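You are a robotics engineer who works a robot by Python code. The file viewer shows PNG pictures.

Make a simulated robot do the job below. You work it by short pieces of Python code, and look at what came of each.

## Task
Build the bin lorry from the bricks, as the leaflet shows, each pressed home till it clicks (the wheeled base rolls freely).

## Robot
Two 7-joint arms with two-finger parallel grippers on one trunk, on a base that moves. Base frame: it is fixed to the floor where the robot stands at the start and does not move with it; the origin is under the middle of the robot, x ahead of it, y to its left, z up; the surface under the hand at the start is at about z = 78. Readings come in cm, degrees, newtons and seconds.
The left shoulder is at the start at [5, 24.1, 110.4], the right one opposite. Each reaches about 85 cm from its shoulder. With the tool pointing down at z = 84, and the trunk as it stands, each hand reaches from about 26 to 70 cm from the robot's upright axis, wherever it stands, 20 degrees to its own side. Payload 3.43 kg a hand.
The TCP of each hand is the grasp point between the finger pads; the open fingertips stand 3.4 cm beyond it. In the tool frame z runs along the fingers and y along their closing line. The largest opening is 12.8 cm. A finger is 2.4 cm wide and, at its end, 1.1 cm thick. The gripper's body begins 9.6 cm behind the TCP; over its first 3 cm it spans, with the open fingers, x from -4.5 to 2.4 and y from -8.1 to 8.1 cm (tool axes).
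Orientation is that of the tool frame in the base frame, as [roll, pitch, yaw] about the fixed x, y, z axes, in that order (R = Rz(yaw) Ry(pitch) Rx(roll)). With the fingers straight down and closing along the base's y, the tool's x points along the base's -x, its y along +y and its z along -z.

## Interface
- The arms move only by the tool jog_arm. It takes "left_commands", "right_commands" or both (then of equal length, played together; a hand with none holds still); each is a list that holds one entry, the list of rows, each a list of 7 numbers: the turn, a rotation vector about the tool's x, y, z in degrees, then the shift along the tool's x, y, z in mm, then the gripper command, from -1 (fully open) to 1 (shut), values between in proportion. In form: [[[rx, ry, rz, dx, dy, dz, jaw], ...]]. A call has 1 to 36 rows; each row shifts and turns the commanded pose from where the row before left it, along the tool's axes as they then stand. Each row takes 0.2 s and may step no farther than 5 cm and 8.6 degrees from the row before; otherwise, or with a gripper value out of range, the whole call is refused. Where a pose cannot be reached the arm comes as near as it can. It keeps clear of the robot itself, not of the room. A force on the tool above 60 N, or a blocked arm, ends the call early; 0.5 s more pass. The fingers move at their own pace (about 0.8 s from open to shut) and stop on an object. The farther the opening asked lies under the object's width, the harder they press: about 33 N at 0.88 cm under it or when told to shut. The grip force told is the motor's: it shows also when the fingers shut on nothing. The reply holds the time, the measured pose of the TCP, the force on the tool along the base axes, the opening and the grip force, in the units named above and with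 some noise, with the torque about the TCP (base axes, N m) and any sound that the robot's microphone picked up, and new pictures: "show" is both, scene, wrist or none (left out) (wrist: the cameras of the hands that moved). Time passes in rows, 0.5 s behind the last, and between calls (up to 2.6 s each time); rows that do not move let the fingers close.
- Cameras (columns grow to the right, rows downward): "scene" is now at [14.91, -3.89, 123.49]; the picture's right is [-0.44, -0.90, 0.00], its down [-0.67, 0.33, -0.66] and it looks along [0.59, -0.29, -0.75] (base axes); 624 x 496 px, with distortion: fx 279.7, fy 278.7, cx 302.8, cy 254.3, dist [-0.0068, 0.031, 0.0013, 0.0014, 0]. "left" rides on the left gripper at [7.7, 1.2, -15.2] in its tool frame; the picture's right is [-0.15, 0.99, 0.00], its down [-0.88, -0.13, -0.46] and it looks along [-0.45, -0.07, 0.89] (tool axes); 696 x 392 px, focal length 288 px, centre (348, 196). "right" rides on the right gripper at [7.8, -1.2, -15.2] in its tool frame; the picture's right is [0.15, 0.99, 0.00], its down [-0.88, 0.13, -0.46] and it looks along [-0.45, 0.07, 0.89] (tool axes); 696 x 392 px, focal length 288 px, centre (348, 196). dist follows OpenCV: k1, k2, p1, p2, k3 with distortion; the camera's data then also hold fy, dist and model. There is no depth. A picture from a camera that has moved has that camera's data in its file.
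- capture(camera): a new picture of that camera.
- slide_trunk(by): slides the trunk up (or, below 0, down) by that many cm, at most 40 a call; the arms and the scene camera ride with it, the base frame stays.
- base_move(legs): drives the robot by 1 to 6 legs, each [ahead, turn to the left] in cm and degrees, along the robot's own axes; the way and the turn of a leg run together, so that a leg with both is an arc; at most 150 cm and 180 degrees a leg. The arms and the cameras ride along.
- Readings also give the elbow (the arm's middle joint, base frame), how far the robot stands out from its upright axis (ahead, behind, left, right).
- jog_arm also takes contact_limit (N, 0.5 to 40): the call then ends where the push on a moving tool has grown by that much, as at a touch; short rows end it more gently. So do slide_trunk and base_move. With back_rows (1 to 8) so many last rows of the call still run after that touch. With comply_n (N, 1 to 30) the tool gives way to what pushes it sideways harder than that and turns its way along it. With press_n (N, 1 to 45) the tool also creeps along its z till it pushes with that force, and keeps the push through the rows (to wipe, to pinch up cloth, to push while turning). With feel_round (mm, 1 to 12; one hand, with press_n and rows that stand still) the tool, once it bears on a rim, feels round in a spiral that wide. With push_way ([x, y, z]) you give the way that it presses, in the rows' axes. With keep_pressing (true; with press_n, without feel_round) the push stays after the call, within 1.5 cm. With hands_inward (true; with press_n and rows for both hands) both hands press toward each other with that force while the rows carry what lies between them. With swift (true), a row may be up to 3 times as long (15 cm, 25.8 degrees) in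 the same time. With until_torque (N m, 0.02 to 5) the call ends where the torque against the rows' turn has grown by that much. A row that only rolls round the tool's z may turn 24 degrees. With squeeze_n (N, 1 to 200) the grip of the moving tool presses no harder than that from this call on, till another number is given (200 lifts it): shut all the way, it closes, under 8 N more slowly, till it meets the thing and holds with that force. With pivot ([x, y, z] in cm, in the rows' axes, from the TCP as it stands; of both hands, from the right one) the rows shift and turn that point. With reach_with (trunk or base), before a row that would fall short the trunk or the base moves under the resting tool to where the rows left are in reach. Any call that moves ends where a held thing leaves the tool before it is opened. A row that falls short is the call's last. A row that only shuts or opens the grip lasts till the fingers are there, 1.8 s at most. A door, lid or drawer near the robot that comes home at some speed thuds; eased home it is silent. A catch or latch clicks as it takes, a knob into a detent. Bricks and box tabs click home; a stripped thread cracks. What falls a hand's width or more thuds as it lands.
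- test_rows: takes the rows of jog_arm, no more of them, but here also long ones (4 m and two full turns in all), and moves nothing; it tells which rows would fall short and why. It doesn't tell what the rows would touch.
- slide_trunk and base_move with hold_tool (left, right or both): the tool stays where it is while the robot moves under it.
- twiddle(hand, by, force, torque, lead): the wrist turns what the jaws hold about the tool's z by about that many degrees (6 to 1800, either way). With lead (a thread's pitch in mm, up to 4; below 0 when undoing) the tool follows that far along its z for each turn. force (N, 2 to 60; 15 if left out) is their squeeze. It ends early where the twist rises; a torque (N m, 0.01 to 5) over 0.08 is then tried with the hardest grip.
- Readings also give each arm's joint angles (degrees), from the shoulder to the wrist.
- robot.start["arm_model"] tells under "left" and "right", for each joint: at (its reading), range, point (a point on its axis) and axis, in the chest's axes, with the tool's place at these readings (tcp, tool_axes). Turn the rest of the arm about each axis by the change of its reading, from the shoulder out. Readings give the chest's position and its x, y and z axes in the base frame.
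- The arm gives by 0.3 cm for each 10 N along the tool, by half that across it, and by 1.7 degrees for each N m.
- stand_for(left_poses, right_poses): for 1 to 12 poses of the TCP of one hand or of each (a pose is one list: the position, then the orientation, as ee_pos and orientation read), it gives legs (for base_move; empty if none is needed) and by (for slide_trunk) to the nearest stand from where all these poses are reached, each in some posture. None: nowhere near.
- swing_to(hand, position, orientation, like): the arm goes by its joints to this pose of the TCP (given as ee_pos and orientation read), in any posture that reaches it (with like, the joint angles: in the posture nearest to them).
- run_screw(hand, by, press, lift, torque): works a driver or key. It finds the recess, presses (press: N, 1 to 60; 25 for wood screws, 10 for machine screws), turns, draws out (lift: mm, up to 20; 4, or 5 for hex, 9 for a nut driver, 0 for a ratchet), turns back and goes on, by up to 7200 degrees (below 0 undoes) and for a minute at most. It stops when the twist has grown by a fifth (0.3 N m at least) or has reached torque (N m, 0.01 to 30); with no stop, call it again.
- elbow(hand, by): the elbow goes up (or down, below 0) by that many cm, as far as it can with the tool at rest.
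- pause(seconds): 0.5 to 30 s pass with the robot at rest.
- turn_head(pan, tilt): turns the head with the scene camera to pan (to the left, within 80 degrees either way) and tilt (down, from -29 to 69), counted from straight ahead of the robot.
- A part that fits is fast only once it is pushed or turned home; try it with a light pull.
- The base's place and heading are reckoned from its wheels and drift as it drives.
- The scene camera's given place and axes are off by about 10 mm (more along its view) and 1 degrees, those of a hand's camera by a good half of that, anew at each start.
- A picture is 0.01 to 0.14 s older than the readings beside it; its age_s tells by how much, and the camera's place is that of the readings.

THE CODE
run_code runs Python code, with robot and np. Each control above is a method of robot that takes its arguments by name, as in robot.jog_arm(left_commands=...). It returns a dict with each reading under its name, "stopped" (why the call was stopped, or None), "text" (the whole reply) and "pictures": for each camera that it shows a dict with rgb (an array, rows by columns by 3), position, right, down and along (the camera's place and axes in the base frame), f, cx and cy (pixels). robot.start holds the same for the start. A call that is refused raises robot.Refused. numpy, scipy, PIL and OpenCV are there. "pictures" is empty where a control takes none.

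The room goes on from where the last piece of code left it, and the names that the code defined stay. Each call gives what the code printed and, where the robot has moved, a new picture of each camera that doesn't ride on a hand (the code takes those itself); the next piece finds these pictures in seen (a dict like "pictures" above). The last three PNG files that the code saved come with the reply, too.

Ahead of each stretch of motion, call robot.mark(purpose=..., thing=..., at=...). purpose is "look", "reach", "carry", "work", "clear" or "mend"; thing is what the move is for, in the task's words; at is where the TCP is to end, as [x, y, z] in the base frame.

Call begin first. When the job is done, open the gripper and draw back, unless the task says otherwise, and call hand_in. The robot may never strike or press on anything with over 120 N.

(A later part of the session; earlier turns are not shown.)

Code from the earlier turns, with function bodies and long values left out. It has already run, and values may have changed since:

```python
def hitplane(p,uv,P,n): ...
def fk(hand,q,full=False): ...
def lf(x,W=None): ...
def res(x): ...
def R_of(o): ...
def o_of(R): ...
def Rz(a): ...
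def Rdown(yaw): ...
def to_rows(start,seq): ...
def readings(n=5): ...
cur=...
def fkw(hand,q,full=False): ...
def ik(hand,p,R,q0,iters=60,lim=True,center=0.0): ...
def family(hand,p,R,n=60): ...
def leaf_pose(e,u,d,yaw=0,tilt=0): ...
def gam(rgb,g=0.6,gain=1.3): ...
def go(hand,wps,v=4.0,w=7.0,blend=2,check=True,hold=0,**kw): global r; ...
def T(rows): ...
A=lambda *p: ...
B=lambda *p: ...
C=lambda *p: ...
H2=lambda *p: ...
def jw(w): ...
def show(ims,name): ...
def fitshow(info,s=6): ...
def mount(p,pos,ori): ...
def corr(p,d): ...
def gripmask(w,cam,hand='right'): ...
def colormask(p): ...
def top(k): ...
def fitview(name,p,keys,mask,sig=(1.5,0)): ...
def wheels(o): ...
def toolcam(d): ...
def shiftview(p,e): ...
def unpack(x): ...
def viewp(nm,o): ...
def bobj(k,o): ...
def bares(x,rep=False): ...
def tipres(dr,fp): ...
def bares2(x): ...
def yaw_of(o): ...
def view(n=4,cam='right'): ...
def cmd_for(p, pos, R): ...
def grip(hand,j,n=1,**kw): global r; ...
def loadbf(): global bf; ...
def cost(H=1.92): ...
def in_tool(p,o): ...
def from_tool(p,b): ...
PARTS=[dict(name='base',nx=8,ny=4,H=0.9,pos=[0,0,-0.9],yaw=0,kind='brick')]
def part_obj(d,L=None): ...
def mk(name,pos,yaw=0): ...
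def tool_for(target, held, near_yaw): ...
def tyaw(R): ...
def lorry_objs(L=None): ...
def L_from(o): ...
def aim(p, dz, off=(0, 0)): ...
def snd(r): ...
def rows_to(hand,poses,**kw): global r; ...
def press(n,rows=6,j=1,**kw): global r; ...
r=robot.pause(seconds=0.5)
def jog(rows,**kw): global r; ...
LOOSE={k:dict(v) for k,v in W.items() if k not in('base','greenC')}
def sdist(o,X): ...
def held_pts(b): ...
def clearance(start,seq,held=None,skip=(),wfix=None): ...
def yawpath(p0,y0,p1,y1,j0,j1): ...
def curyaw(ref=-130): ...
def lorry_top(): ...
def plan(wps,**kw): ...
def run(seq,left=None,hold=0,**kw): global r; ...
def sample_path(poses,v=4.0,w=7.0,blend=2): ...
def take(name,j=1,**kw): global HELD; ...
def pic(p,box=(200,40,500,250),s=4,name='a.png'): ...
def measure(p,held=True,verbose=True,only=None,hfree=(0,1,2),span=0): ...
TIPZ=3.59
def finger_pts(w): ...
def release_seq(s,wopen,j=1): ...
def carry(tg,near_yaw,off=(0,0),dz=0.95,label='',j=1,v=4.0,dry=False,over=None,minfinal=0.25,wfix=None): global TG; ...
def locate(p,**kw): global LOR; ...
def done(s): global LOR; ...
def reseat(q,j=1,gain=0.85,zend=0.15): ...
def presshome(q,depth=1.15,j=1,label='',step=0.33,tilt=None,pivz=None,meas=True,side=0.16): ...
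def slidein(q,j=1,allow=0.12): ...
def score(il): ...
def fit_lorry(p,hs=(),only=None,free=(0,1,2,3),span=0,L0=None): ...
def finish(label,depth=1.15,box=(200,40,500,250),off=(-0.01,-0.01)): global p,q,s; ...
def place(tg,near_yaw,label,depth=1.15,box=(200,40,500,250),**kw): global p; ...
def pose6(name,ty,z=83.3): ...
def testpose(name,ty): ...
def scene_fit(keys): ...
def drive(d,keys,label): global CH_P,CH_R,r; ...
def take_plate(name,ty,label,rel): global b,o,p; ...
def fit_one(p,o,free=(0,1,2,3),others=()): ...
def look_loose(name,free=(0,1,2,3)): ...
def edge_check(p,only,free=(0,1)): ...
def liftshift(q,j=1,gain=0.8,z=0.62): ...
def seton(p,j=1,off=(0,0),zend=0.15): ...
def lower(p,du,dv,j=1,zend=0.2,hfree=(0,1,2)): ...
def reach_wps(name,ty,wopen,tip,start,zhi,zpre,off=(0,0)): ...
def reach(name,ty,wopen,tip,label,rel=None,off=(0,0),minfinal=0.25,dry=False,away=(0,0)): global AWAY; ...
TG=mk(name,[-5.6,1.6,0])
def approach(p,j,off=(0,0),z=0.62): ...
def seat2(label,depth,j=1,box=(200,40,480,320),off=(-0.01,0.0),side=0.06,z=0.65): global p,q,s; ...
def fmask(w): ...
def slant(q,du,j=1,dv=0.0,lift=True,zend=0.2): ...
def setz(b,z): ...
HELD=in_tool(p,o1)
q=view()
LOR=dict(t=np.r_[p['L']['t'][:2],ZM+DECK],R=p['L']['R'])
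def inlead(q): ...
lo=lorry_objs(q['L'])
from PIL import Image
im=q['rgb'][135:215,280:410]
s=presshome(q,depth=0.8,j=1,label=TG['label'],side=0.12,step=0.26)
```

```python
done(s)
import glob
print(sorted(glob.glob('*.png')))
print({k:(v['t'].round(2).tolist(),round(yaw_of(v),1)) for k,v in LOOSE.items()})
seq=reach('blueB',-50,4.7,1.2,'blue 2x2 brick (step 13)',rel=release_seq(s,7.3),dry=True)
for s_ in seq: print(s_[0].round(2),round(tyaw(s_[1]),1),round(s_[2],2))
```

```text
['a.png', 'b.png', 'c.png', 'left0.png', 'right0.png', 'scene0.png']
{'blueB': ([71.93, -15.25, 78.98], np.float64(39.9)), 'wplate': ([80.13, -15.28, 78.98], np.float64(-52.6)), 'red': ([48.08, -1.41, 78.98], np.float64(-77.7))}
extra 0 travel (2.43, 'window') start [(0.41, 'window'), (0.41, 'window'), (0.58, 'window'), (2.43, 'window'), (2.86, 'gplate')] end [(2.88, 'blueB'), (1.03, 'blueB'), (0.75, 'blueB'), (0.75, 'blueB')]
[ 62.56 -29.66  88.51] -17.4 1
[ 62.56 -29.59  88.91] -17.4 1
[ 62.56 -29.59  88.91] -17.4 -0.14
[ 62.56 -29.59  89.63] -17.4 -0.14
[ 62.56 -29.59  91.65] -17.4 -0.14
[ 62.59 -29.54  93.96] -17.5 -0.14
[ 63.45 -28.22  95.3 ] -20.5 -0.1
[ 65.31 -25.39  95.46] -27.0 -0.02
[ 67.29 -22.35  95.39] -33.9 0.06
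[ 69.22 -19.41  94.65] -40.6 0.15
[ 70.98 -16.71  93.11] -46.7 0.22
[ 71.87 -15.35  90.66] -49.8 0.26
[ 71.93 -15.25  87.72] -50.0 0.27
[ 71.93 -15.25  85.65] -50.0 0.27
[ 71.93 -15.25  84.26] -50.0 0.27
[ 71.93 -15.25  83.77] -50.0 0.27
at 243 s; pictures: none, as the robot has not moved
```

```python
name='blueB'
p,o,b=reach(name,-50,4.7,1.2,'blue 2x2 brick (step 13)',rel=release_seq(s,7.5))
pic(p,(200,40,480,320))
```

```text
extra 0 travel (2.43, 'window') start [(0.51, 'window'), (0.51, 'window'), (0.65, 'window'), (2.43, 'window'), (2.86, 'gplate')] end [(2.88, 'blueB'), (1.03, 'blueB'), (0.75, 'blueB'), (0.75, 'blueB')]
rows 5 t 244.6 stopped None pos [62.39, -29.45, 91.37] err [-0.17  0.14 -0.28] [-0.1 -0.2 -0.2] F [0.7, -0.1, 0.8] w 7.47 0.1 q [87.4, 53.3, -78.1, 89.5, -91.8, 99.6, -123.6] []
rows 11 t 247.3 stopped None pos [72.08, -15.2, 83.5] err [ 0.15  0.05 -0.27] [-0.  -0.3 -0.4] F [-0.1, 0.2, 0.0] w 4.67 0.1 q [82.9, 21.1, -82.1, 55.6, -98.6, 90.5, -92.8] []
blueB [ 71.952 -15.26   79.083] yaw 38.3 n 4 rms 0.07 q 0.88 in tool [0.117 0.013 4.327] yaw 1.29
at 247 s; pictures: scene, a.png
```

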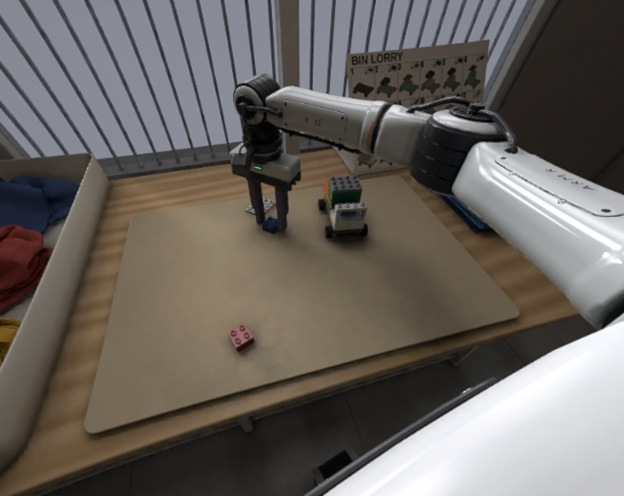

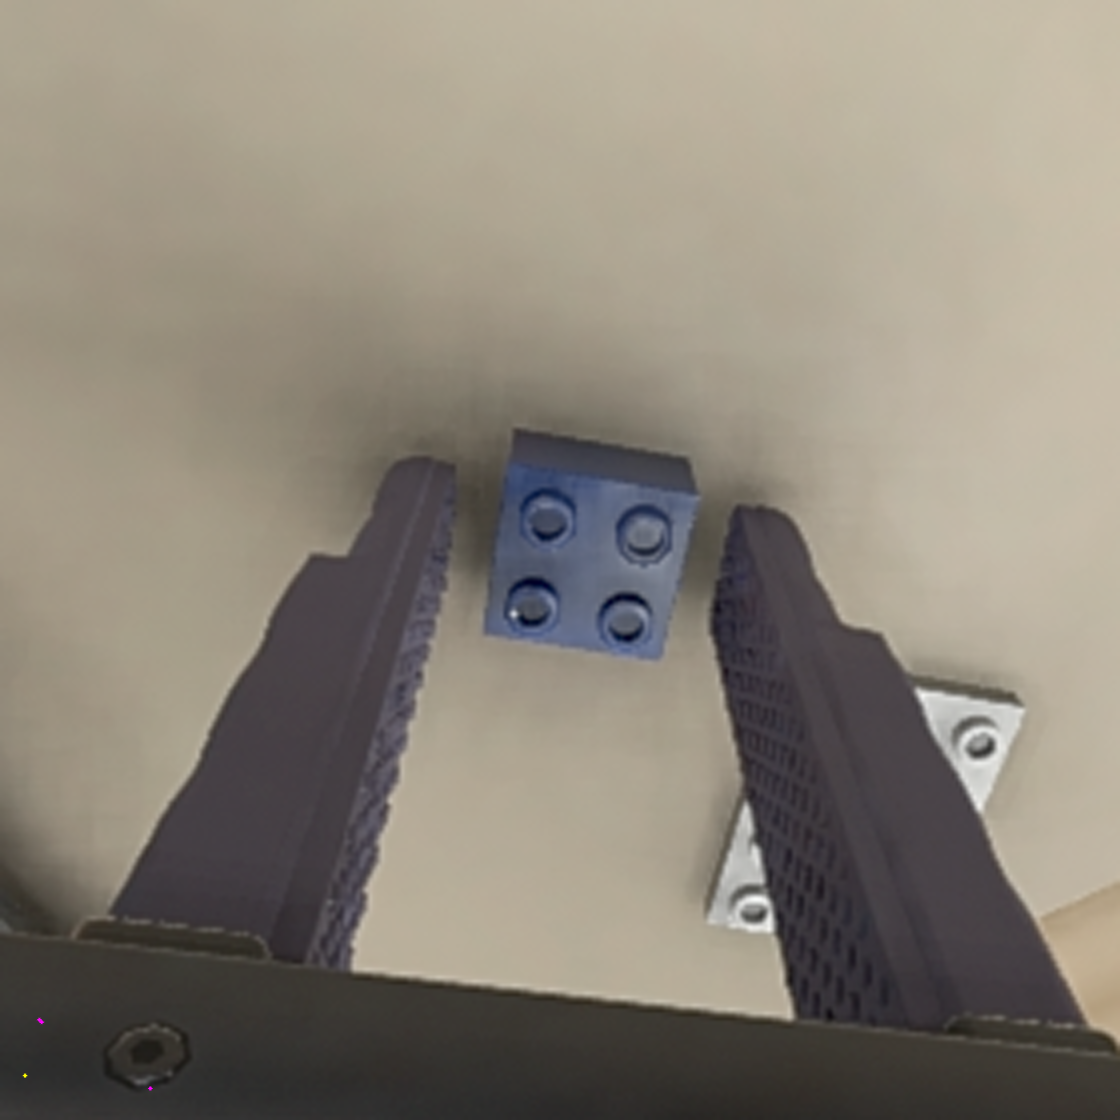

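```python
p=take(name)
print(HELD['t'])
p=carry(mk(name,[3.2,0,3.84]),-17,off=(0.5,0),over=(0.45,0),dz=3.3,label='blue 2x2 brick (step 13)')
pic(p,(200,40,480,320))
```

```text
grip 248.3 None [72.08, -15.21, 83.52] F [0.1, 0.2, -0.1] w 3.04 32.9 []
blueB [ 71.962 -15.272  79.076] yaw 40.2 n 4 rms 0.01 q 0.87 in tool [0.109 0.015 4.354] yaw -0.63
[0.109 0.015 4.354]
extra 0 rows 12 travel (1.5, 'gplate') start [(1.65, 'wplate'), (2.32, 'wplate')] end [(3.05, 'gplate'), (1.53, 'gplate'), (1.5, 'gplate'), (1.15, 'gplate'), (0.62, 'gplate'), (0.54, 'gplate')]
rows 13 t 251.3 stopped None pos [64.21, -30.16, 93.45] err [-0.09  0.03 -0.22] [-0.2  0.2 -0.2] F [-0.6, 0.7, -0.4] w 3.04 33.1 q [89.5, 50.4, -77.3, 82.9, -91.9, 102.4, -127.1] []
held n 4 rms 0.07 in tool [0.108 0.016 4.354] (was [0.109 0.015 4.354] )
starts [(0, 4.2, 0.07, 0.94)]
lorry moved [-0.054 -0.039  0.072] n 10 rms 0.07 sd [0.009 0.003 0.046 0.016] at [ 67.8   -31.204  82.253] yaw 162.84
held - seat (lorry frame) [0.589 0.077 2.93 ] yaw -0.21
at 251 s; pictures: scene, a.png
```

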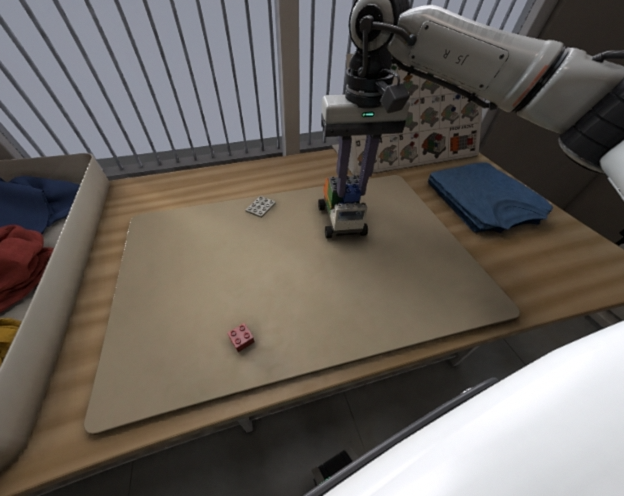

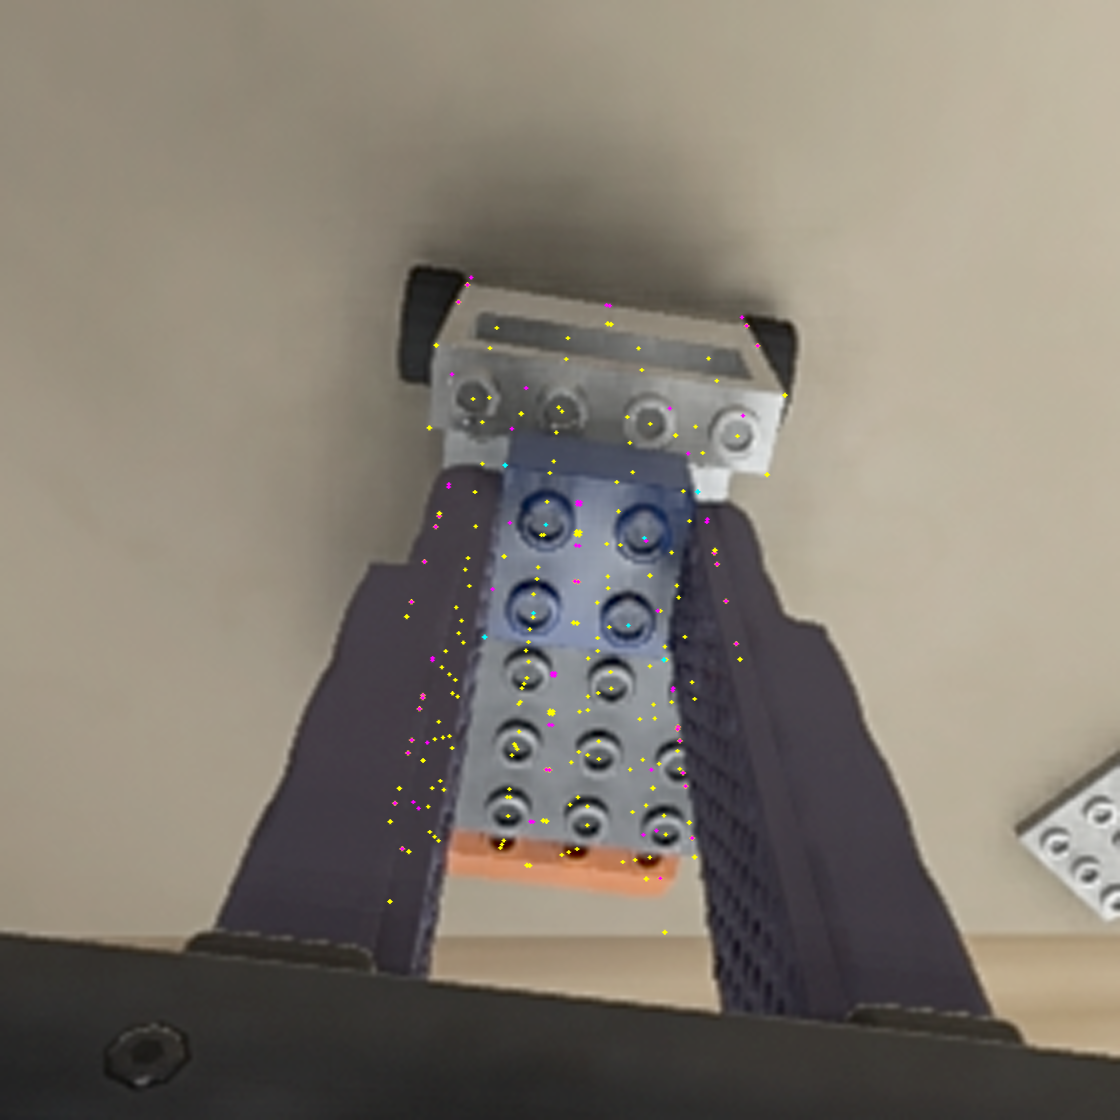

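```python
p=approach(p,1,off=(0.0,0.0),z=2.25); pic(p,(200,40,480,320))
```

```text
t 252.2 stopped None pos [64.79, -30.44, 92.78] [-179.8, -0.2, 162.2] F [-0.8, -0.2, -0.9] M [-0.02, -0.02, 0.02] w 3.04 []
held n 4 rms 0.06 in tool [0.108 0.016 4.354] (was [0.109 0.015 4.354] )
starts [(0, 3.5, 0.07, 0.94)]
lorry moved [ 0.046 -0.041  0.069] n 8 rms 0.07 sd [0.008 0.004 0.045 0.015] at [ 67.768 -31.151  82.25 ] yaw 162.96
held - seat (lorry frame) [0.012 0.024 2.302] yaw -0.27
at 252 s; pictures: scene, a.png
```

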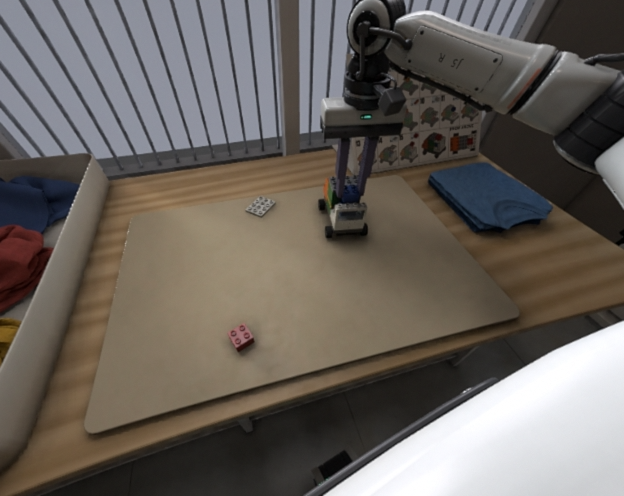

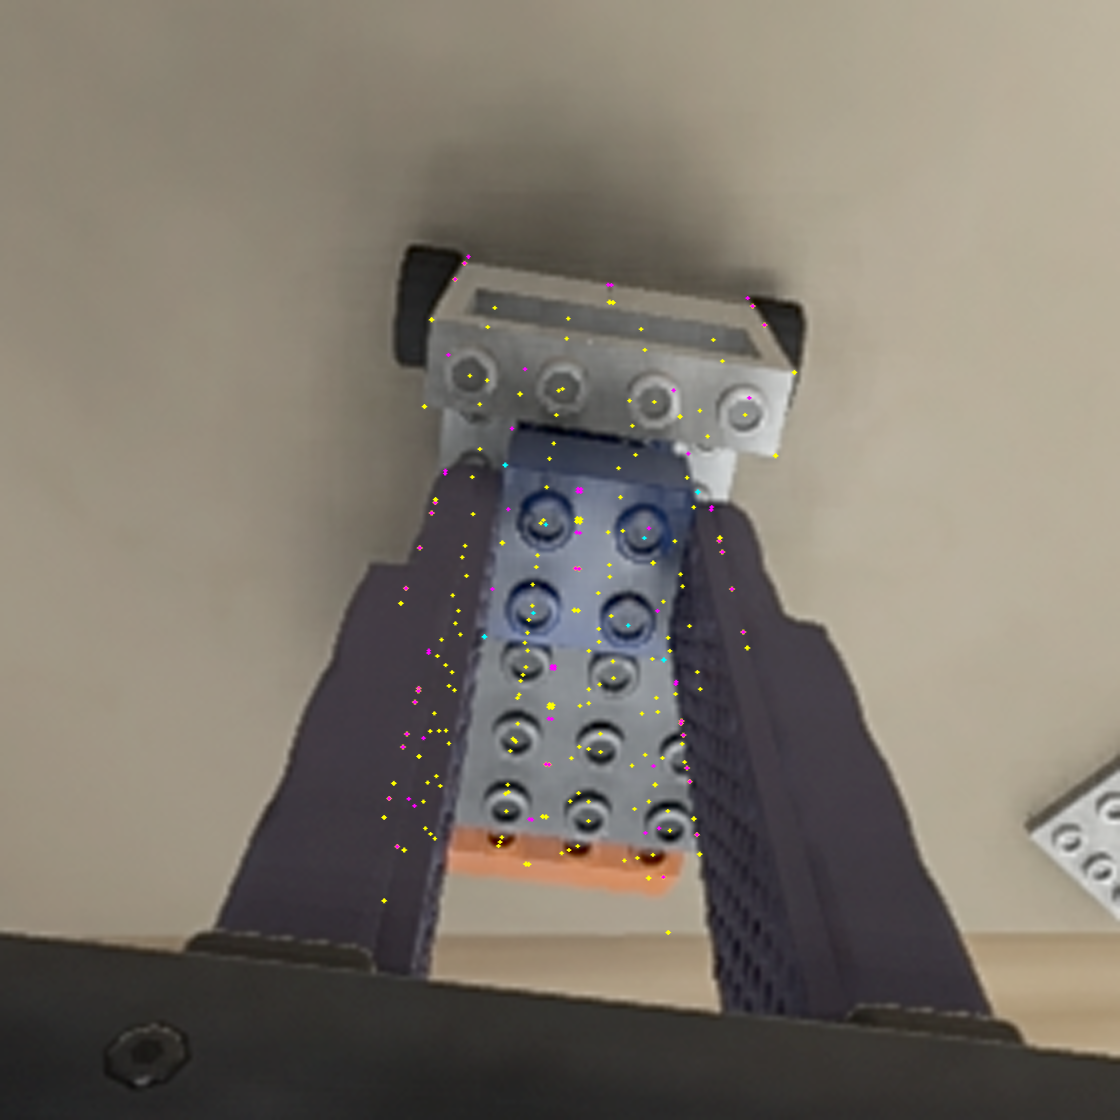

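```python
c=cur['right']; Rl=p['L']['R']; z=p['e'][2]
R1=Rz(0.25)@c[1]
ps=[(c[0]+Rl@[du,dv,0]+[0,0,v-z],R1,1) for du,dv,v in ((-0.06,-0.02,2.15),(-0.07,-0.02,1.85),(-0.06,-0.02,1.35),(-0.05,-0.02,0.85),(-0.05,-0.02,0.65))]
rows_to('right',ps,contact_limit=7)
p=view(); measure(p); p['z0']=0.65; pic(p,(200,40,480,320))
```

```text
t 253.7 stopped None pos [64.84, -30.3, 90.97] [-179.8, -0.1, 162.8] F [0.7, 0.0, -0.2] M [-0.02, -0.04, 0.02] w 3.04 []
held n 4 rms 0.09 in tool [0.105 0.015 4.354] (was [0.109 0.015 4.354] )
starts [(0, 4.2, 0.08, 0.94)]
lorry moved [-0.006  0.024  0.125] n 10 rms 0.08 sd [0.007 0.003 0.041 0.013] at [ 67.798 -31.228  82.306] yaw 162.88
held - seat (lorry frame) [0.055 0.032 0.64 ] yaw 0.29
at 254 s; pictures: scene, a.png
```

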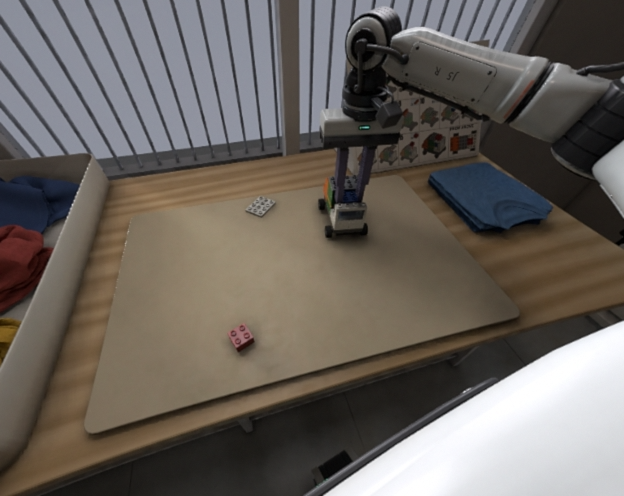

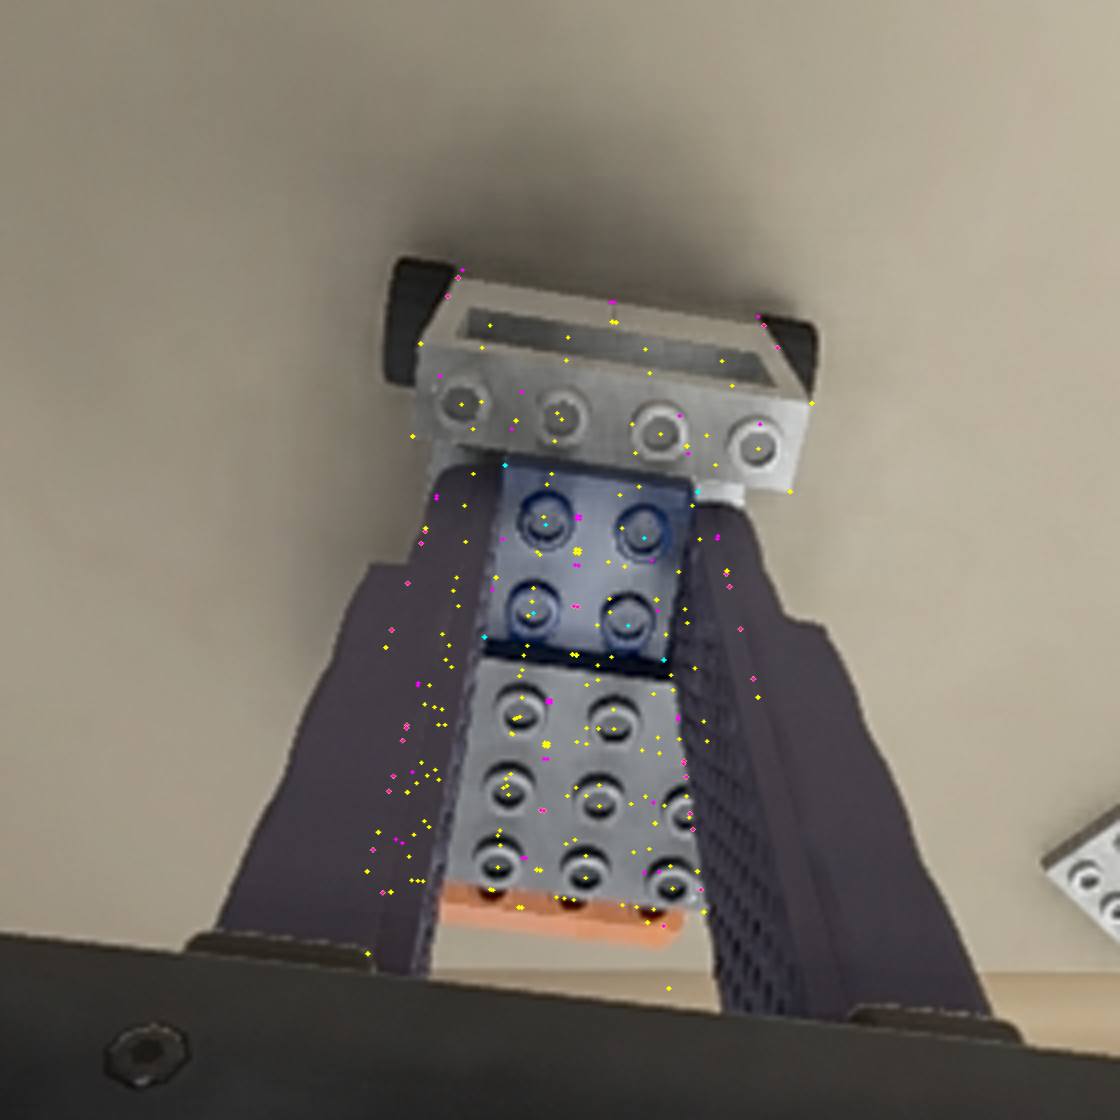

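```python
q=lower(p,0.0,-0.028,1); pic(q,(200,40,480,320))
assert abs(q['e'][1])<0.055 and q['e'][2]<0.47
s=presshome(q,depth=0.85,j=1,label=TG['label'],side=0.12,step=0.28); pic(s,(200,40,480,320)); print('CLICK',s['click'])
```

```text
t 254.5 stopped None pos [64.79, -30.26, 90.82] [-179.9, 0.0, 162.7] F [-0.3, 0.3, 4.8] M [-0.01, 0.02, -0.02] w 3.04 []
held n 4 rms 0.09 in tool [0.105 0.017 4.354] (was [0.109 0.015 4.354] )
starts [(0, 4.2, 0.1, 0.94)]
lorry moved [-0.105  0.148  0.091] n 10 rms 0.10 sd [0.008 0.003 0.042 0.014] at [ 67.856 -31.376  82.273] yaw 162.85
held - seat (lorry frame) [ 0.031 -0.006  0.4  ] yaw 0.19
t 255.8 stopped None pos [64.8, -30.31, 90.52] [179.9, 0.2, 162.6] F [0.0, -0.7, 16.0] M [-0.04, 0.06, -0.01] w 3.04 ['heard: click']
held n 4 rms 0.04 in tool [0.189 0.006 4.167] (was [0.109 0.015 4.354] )
starts [(0, -0.7, 0.37, 0.7), (1, 3.5, 0.13, 0.94)]
lorry moved [-0.11   0.042  0.172] n 10 rms 0.13 sd [0.009 0.003 0.047 0.014] at [ 67.893 -31.276  82.354] yaw 162.84
held - seat (lorry frame) [0.116 0.002 0.254] yaw -0.01
lean [ 0.129 -0.131  0.   ]
CLICK True
at 256 s; pictures: scene, a.png
```

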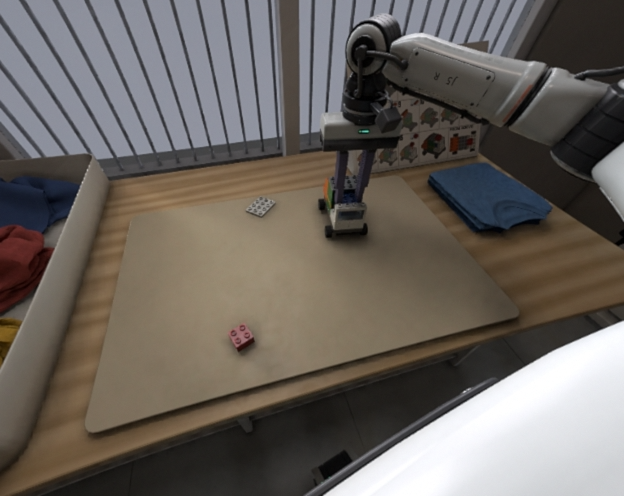

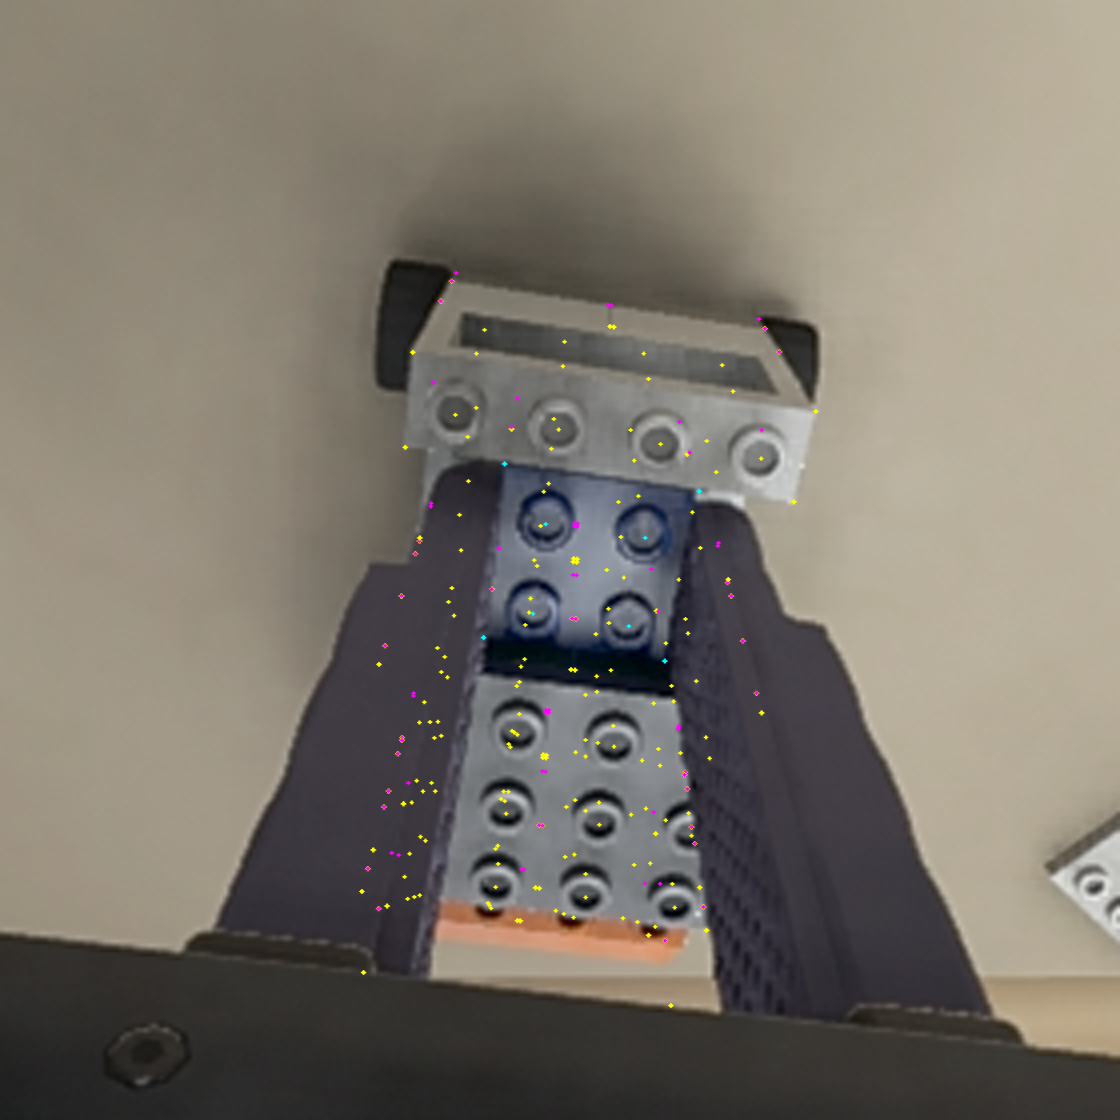

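```python
measure(s)
done(s)
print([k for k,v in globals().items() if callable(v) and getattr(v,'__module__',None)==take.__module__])
am=robot.start['arm_model']['right']
print(am)
print(r['text'])
def pose6(p_,ty): return list(map(float,p_))+[180.0,0.0,float((ty+180+180)%360-180)]
wp=np.r_[LOOSE['wplate']['t'][:2],82.7]; rp_=np.r_[LOOSE['red']['t'][:2],83.5]
for ty in (37.4,-142.6):
    print(ty,robot.stand_for(right_poses=[pose6(wp,ty),pose6(wp+[0,0,6],ty)]))
```

```text
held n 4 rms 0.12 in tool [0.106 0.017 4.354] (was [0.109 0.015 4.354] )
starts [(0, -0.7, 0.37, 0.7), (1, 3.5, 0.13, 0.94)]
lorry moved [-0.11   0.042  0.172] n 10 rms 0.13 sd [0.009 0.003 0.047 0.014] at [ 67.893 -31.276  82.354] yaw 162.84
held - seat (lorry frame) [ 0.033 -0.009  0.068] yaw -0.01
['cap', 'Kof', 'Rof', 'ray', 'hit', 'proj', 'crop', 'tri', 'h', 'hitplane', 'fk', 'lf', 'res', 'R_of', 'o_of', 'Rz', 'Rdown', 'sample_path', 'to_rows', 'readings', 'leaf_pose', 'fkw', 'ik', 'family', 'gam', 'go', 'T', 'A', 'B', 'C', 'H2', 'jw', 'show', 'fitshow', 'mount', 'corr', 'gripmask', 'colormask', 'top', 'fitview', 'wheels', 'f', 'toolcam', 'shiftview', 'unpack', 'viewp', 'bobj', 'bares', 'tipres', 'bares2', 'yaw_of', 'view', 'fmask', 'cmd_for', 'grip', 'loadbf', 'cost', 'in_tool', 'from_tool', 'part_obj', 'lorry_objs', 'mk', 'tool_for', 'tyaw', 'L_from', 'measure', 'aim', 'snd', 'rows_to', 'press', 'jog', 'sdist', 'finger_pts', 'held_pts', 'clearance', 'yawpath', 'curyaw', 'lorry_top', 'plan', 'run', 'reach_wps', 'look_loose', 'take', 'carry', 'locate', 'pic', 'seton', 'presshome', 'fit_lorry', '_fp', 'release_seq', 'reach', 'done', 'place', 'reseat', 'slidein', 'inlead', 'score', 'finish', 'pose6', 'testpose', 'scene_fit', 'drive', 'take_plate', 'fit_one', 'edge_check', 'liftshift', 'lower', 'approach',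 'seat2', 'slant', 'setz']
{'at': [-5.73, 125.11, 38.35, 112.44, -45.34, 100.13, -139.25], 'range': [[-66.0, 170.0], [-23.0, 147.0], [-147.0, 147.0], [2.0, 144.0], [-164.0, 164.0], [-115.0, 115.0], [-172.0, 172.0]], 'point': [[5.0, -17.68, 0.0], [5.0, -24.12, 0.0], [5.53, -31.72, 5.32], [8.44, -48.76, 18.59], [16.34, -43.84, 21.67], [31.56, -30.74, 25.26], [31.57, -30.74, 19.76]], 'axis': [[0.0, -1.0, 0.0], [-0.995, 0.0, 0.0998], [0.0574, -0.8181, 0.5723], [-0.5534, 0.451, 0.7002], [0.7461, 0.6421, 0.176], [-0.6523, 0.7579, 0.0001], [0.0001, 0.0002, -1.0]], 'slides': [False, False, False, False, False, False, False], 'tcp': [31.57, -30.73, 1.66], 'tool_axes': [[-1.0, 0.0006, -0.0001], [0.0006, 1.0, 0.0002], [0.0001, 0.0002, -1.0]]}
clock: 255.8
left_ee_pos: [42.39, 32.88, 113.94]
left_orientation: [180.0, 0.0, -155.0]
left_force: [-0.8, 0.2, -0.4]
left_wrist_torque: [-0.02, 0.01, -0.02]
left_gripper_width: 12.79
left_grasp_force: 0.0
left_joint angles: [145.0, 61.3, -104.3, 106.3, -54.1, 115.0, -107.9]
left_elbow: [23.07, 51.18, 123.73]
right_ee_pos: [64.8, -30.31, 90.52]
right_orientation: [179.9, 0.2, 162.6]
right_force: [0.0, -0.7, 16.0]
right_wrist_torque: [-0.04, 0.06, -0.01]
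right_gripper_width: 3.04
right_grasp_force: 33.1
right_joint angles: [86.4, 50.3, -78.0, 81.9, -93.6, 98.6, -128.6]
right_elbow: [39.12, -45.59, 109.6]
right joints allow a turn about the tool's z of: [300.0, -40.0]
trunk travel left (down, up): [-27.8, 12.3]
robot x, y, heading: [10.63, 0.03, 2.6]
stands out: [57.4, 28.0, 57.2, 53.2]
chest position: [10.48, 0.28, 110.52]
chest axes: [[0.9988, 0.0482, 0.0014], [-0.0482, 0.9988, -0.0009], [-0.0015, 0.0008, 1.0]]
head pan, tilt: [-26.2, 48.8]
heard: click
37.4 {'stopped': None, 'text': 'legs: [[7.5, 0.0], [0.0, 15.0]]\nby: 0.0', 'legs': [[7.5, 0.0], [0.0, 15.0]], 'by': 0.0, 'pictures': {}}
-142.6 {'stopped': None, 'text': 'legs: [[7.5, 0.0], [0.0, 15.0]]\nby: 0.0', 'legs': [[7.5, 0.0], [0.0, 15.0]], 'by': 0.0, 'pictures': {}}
at 256 s; pictures: scene
```

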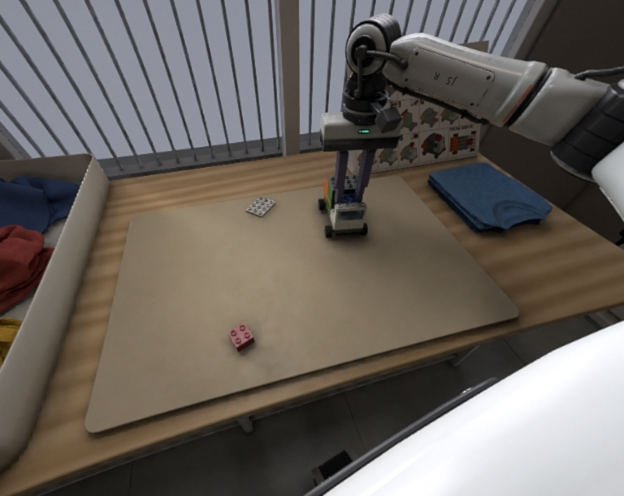

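```python
fw=np.array(r['chest axes'])[0]*[1,1,0]
c=cur['right']
def trial(d,ty):
    sh=-fw*d
    up=(c[0]+[0,0,6],Rdown(-17),0)
    seq=sample_path([c,up,(np.r_[wp[:2],90]+sh,Rdown(ty),0),(wp+sh,Rdown(ty),0)],4.0,7.5,1.6)
    t=robot.test_rows(right_commands=[to_rows(c,seq)]); return len(seq),t['text']
for d in (0,3,4,5,6,6.5):
    for ty in (37.4,-142.6): print(d,ty,trial(d,ty))
```

```text
0 37.4 (13, 'right hand would fall short: row 8, 9, 10, 11 (row 8: joint 7 at its end (1 is at the shoulder); short by 1.6 cm and 4.0 degrees; no clear posture reaches the last pose from here; it does with the base 10.0 cm ahead and 0.0 to the left; it does with the tool turned by [18.0, -24.0, 0.0] degrees about the base axes; with reach_with the robot looks for a place from which the rows are in reach)')
0 -142.6 (22, 'right hand would fall short: row 17, 18, 19, 20 (row 17: the arm is stretched; short by 0.6 cm and 3.0 degrees; no clear posture reaches the last pose from here; it does with the base 10.0 cm ahead and 0.0 to the left; it does with the tool turned by [18.0, -24.0, 0.0] degrees about the base axes; with reach_with the robot looks for a place from which the rows are in reach)')
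3 37.4 (13, 'right hand would fall short: row 9, 10, 11 (row 9: joint 7 at its end (1 is at the shoulder); short by 2.6 cm and 7.0 degrees; another posture of the arm reaches the last pose; with reach_with the robot looks for a place from which the rows are in reach)')
3 -142.6 (22, 'every row is in reach')
4 37.4 (13, 'right hand would fall short: row 9, 10, 11 (row 9: joint 7 at its end (1 is at the shoulder); short by 2.0 cm and 6.0 degrees; another posture of the arm reaches the last pose; with reach_with the robot looks for a place from which the rows are in reach)')
4 -142.6 (22, 'every row is in reach')
5 37.4 (13, 'right hand would fall short: row 9, 10, 11 (row 9: joint 7 at its end (1 is at the shoulder); short by 1.5 cm and 4.0 degrees; another posture of the arm reaches the last pose; with reach_with the robot looks for a place from which the rows are in reach)')
5 -142.6 (22, 'every row is in reach')
6 37.4 (13, 'right hand would fall short: row 9, 10, 11 (row 9: joint 7 at its end (1 is at the shoulder); short by 0.9 cm and 3.0 degrees; another posture of the arm reaches the last pose; with reach_with the robot looks for a place from which the rows are in reach)')
6 -142.6 (22, 'every row is in reach')
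6.5 37.4 (13, 'right hand would fall short: row 9, 10, 11 (row 9: joint 7 at its end (1 is at the shoulder); short by 0.6 cm and 2.0 degrees; another posture of the arm reaches the last pose; with reach_with the robot looks for a place from which the rows are in reach)')
6.5 -142.6 (22, 'every row is in reach')
at 256 s; pictures: scene
```

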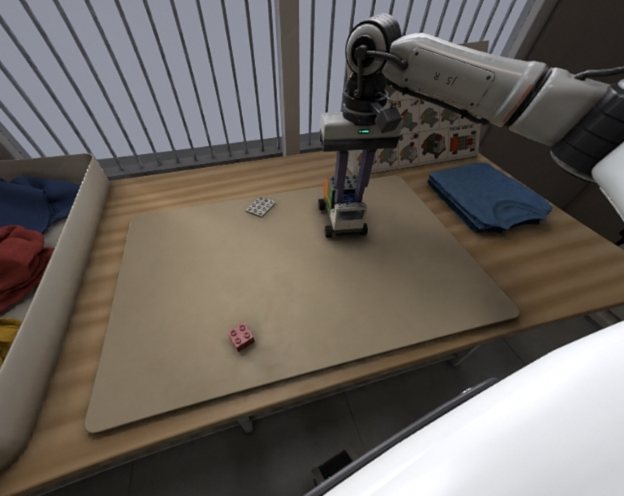

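```python
def trial2(d):
    sh=-fw*d; Ls=lambda u,z: (LOR['t']+LOR['R']@[u,0,z])+sh
    W=[c,(c[0]+[0,0,6],Rdown(-17),0),(np.r_[(c[0][:2]+wp[:2]+sh[:2])/2,95],Rdown(-80),0),(np.r_[wp[:2],90]+sh,Rdown(-142.6),0),(wp+sh,Rdown(-142.6),0),(np.r_[wp[:2],90]+sh,Rdown(-150),0),
       (Ls(4,14),Rdown(-197),0),(Ls(4,8),Rdown(-197),0),(Ls(4,14),Rdown(-197),0),(np.r_[rp_[:2],90]+sh,Rdown(-167.7),0),(rp_+sh,Rdown(-167.7),0),(np.r_[rp_[:2],90]+sh,Rdown(-167.7),0),(Ls(3.2,14),Rdown(-197),0),(Ls(3.2,9),Rdown(-197),0)]
    seq=[(w[0],w[1],w[2]) for w in W[1:]]
    t=robot.test_rows(right_commands=[to_rows(c,seq)]); return len(seq),t['text']
for d in (4,5,6): print(d,trial2(d))
```

```text
4 (13, 'every row is in reach')
5 (13, 'every row is in reach')
6 (13, 'every row is in reach')
at 256 s; pictures: scene
```

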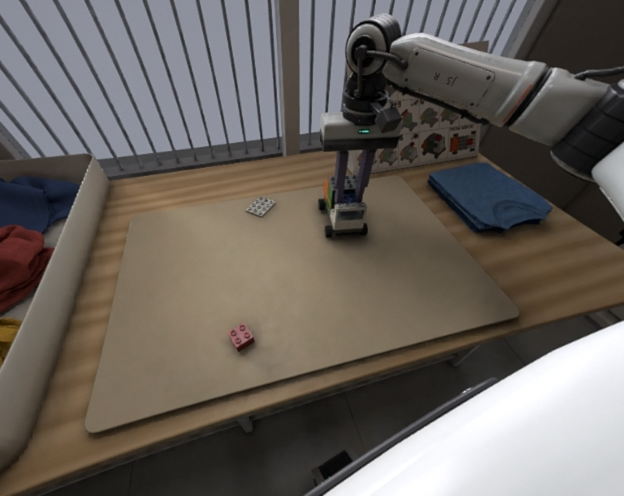

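```python
D=5.5; name='wplate'
pre=release_seq(s,4.4); st=pre[-1]; j0=st[2]
zt=lorry_top()+2.2+TIPZ; p0=np.r_[st[0][:2],zt]; p1=np.r_[wp[:2]-fw[:2]*D,88.5]; y0=curyaw(); ty=-142.6
wps=[(p0,st[1],j0,2.5)]
for k in range(1,7):
    t=k/6; q_=p0*(1-t)+p1*t; q_[2]=zt+(p1[2]-zt)*np.clip((t-0.55)/0.45,0,1)
    wps.append((q_,Rdown(y0+(ty-y0)*t),j0+(jw(7.5)-j0)*t))
seq=sample_path([st]+wps,4.0,7.9,1.6); cl=clearance(st,seq); print(zt,len(seq),cl)
assert min(c_[0] for c_ in cl[4:])>1.2 and min(cl)[0]>0.15
robot.mark(purpose='clear',thing=TG['label'],at=seq[2][0].tolist()); run(pre+seq[:3])
robot.mark(purpose='reach',thing='white roof plate (step 14)',at=seq[-1][0].tolist()); run(seq[3:])
p,o,b=look_loose(name); pic(p,(150,0,550,392))
```

```text
95.46120247187649 20 [(0.17, 'gplate'), (0.17, 'gplate'), (0.78, 'gplate'), (1.99, 'gplate'), (2.21, 'gplate'), (2.22, 'gplate'), (2.23, 'gplate'), (2.26, 'gplate'), (2.3, 'gplate'), (2.51, 'gplate'), (3.14, 'gplate'), (3.97, 'gplate'), (4.99, 'gplate'), (6.21, 'gplate'), (7.6, 'gplate'), (8.19, 'slope'), (7.15, 'wplate'), (6.11, 'wplate'), (5.24, 'wplate'), (4.93, 'wplate')]
rows 6 t 257.9 stopped None pos [64.85, -29.99, 94.93] err [-0.28 -0.01 -0.21] [ 0.1 -0.3 -0.2] F [-0.3, 0.7, 0.6] w 4.46 0.2 q [90.8, 48.8, -76.3, 80.5, -91.9, 103.9, -126.0] []
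rows 17 t 262.5 stopped None pos [74.67, -15.61, 88.25] err [ 0.03 -0.06 -0.25] [-0.3 -0.1 -0.4] F [0.2, -0.1, 0.0] w 7.51 0.1 q [87.3, 14.8, -79.4, 41.8, -99.5, 94.7, -7.8] []
wplate [ 80.287 -15.378  79.023] yaw -52.8 n 12 rms 0.06 q 0.93 in tool [4.64  2.985 9.279] yaw -0.25
at 263 s; pictures: scene, a.png
```

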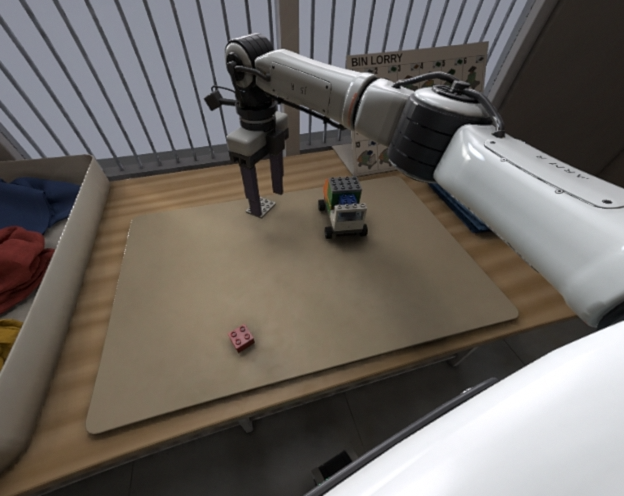

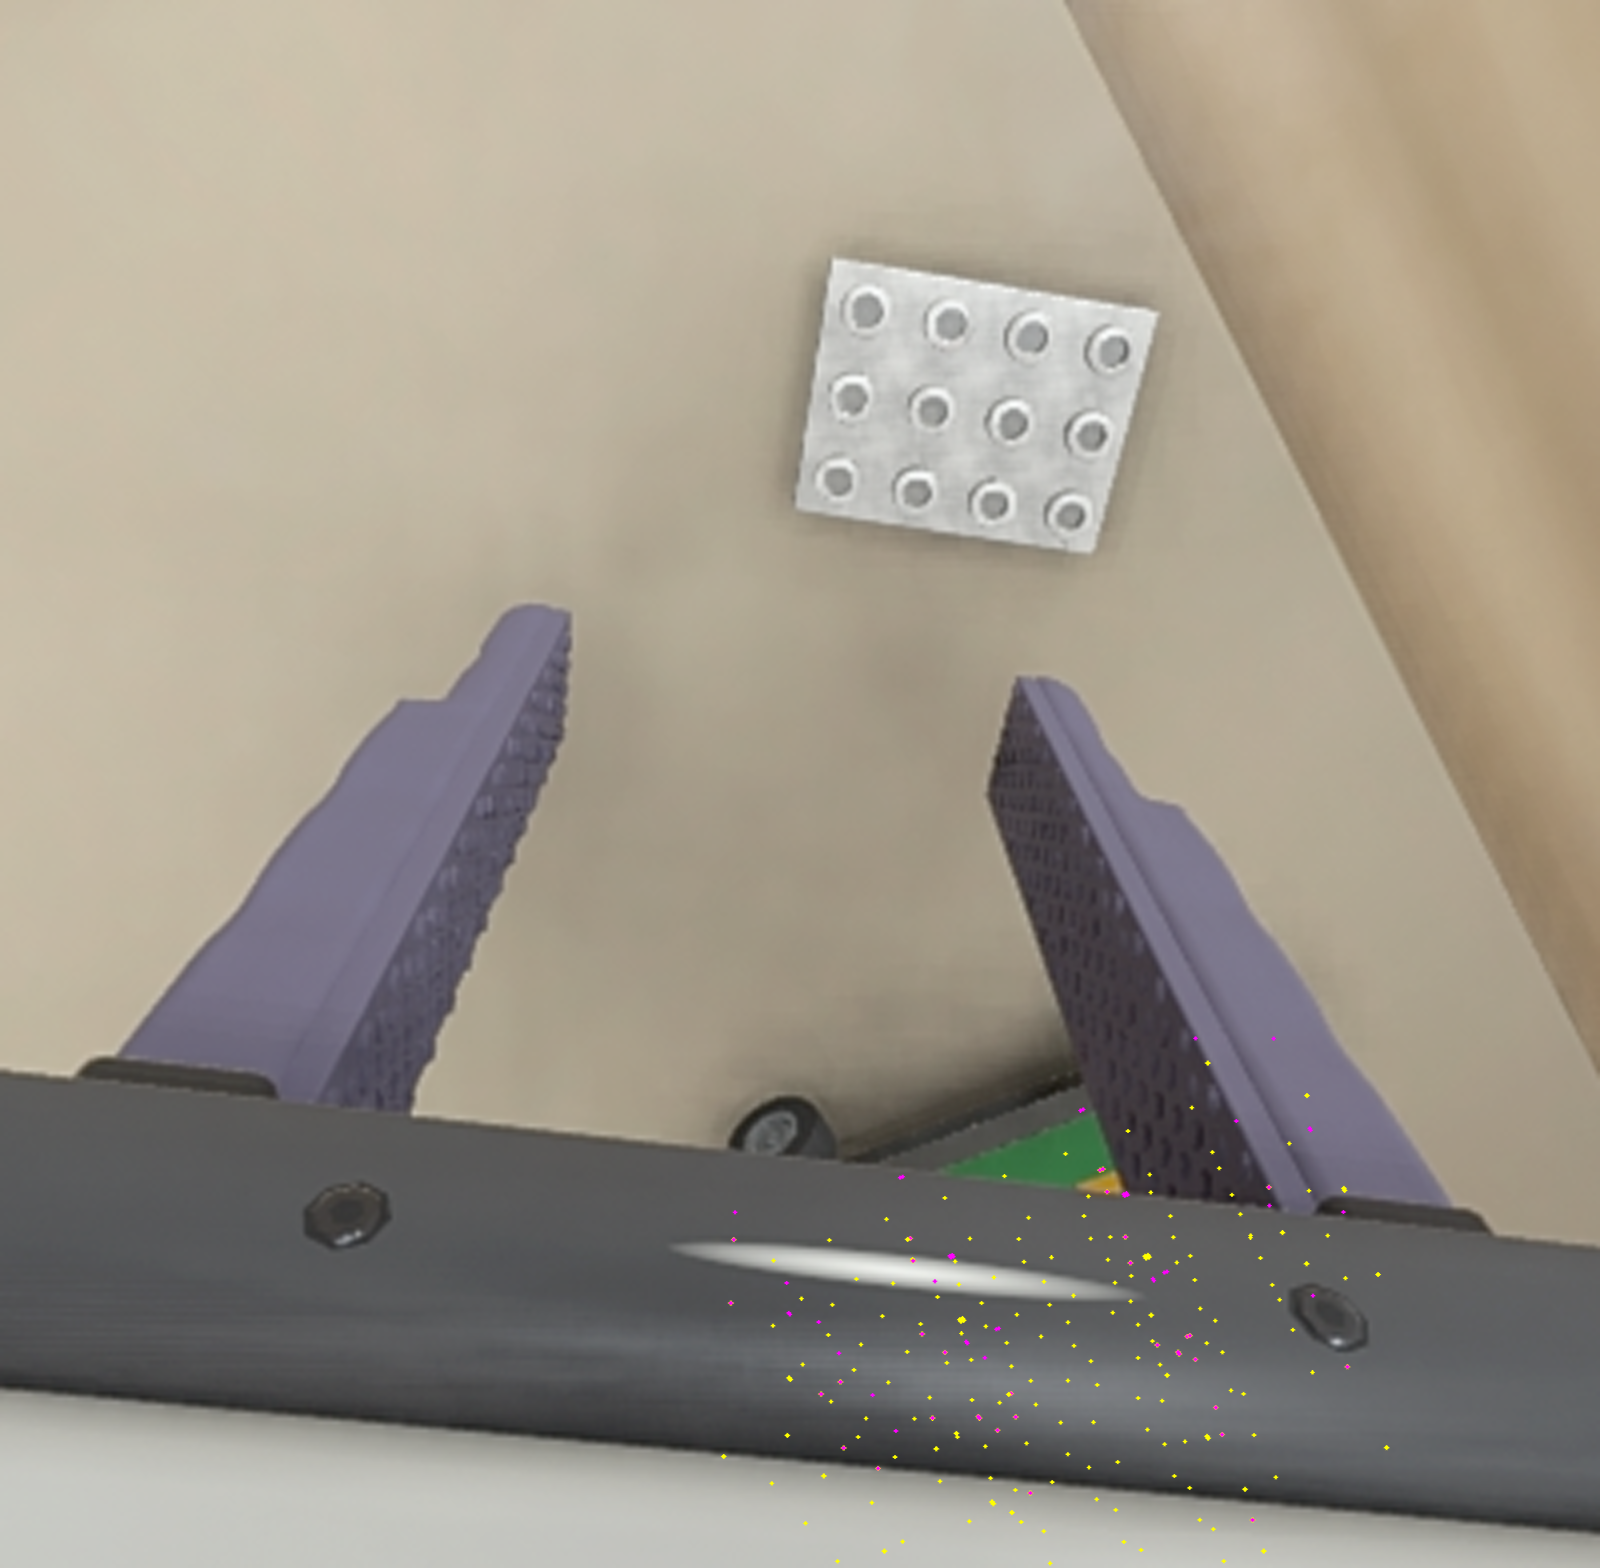

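```python
_sf=scene_fit
def scene_fit(keys):
    out=_sf(['red'])
    pp=view(); oo,i_=fit_one(pp,LOOSE['wplate'],(0,1,2,3)); out['wplate']=oo['t'][:2]; print('plate',oo['t'],yaw_of(oo),i_['n'],i_['rms'],'red',out['red'])
    return out
drive(D,['wplate','red'],('reach','white roof plate (step 14)'))
scene_fit=_sf
p,o,b=look_loose(name); pic(p,(150,0,550,392)); print(LOR)
```

```text
plate [ 80.286 -15.376  79.031] -52.81173934276048 12 0.06638311020954232 red [48.079 -1.371]
None [16.24, 0.21, 2.6] [80.26, -15.3, 88.22] []
cur [ 80.455 -15.434  88.5  ]
plate [ 80.24  -15.356  78.999] -52.75326467403045 12 0.09622594273612045 red [48.155 -1.407]
[[-0.05, 0.02], [0.08, -0.04]]
shift [ 0.015 -0.007] turn 0.0034137480812918447
wplate [ 80.241 -15.355  79.005] yaw -52.8 n 12 rms 0.10 q 0.92 in tool [ 0.029 -0.109  9.178] yaw -0.41
{'t': array([ 67.766, -31.239,  82.181]), 'R': array([[-0.956, -0.295,  0.   ],
       [ 0.295, -0.956,  0.   ],
       [ 0.   ,  0.   ,  1.   ]])}
at 264 s; pictures: scene, a.png
```

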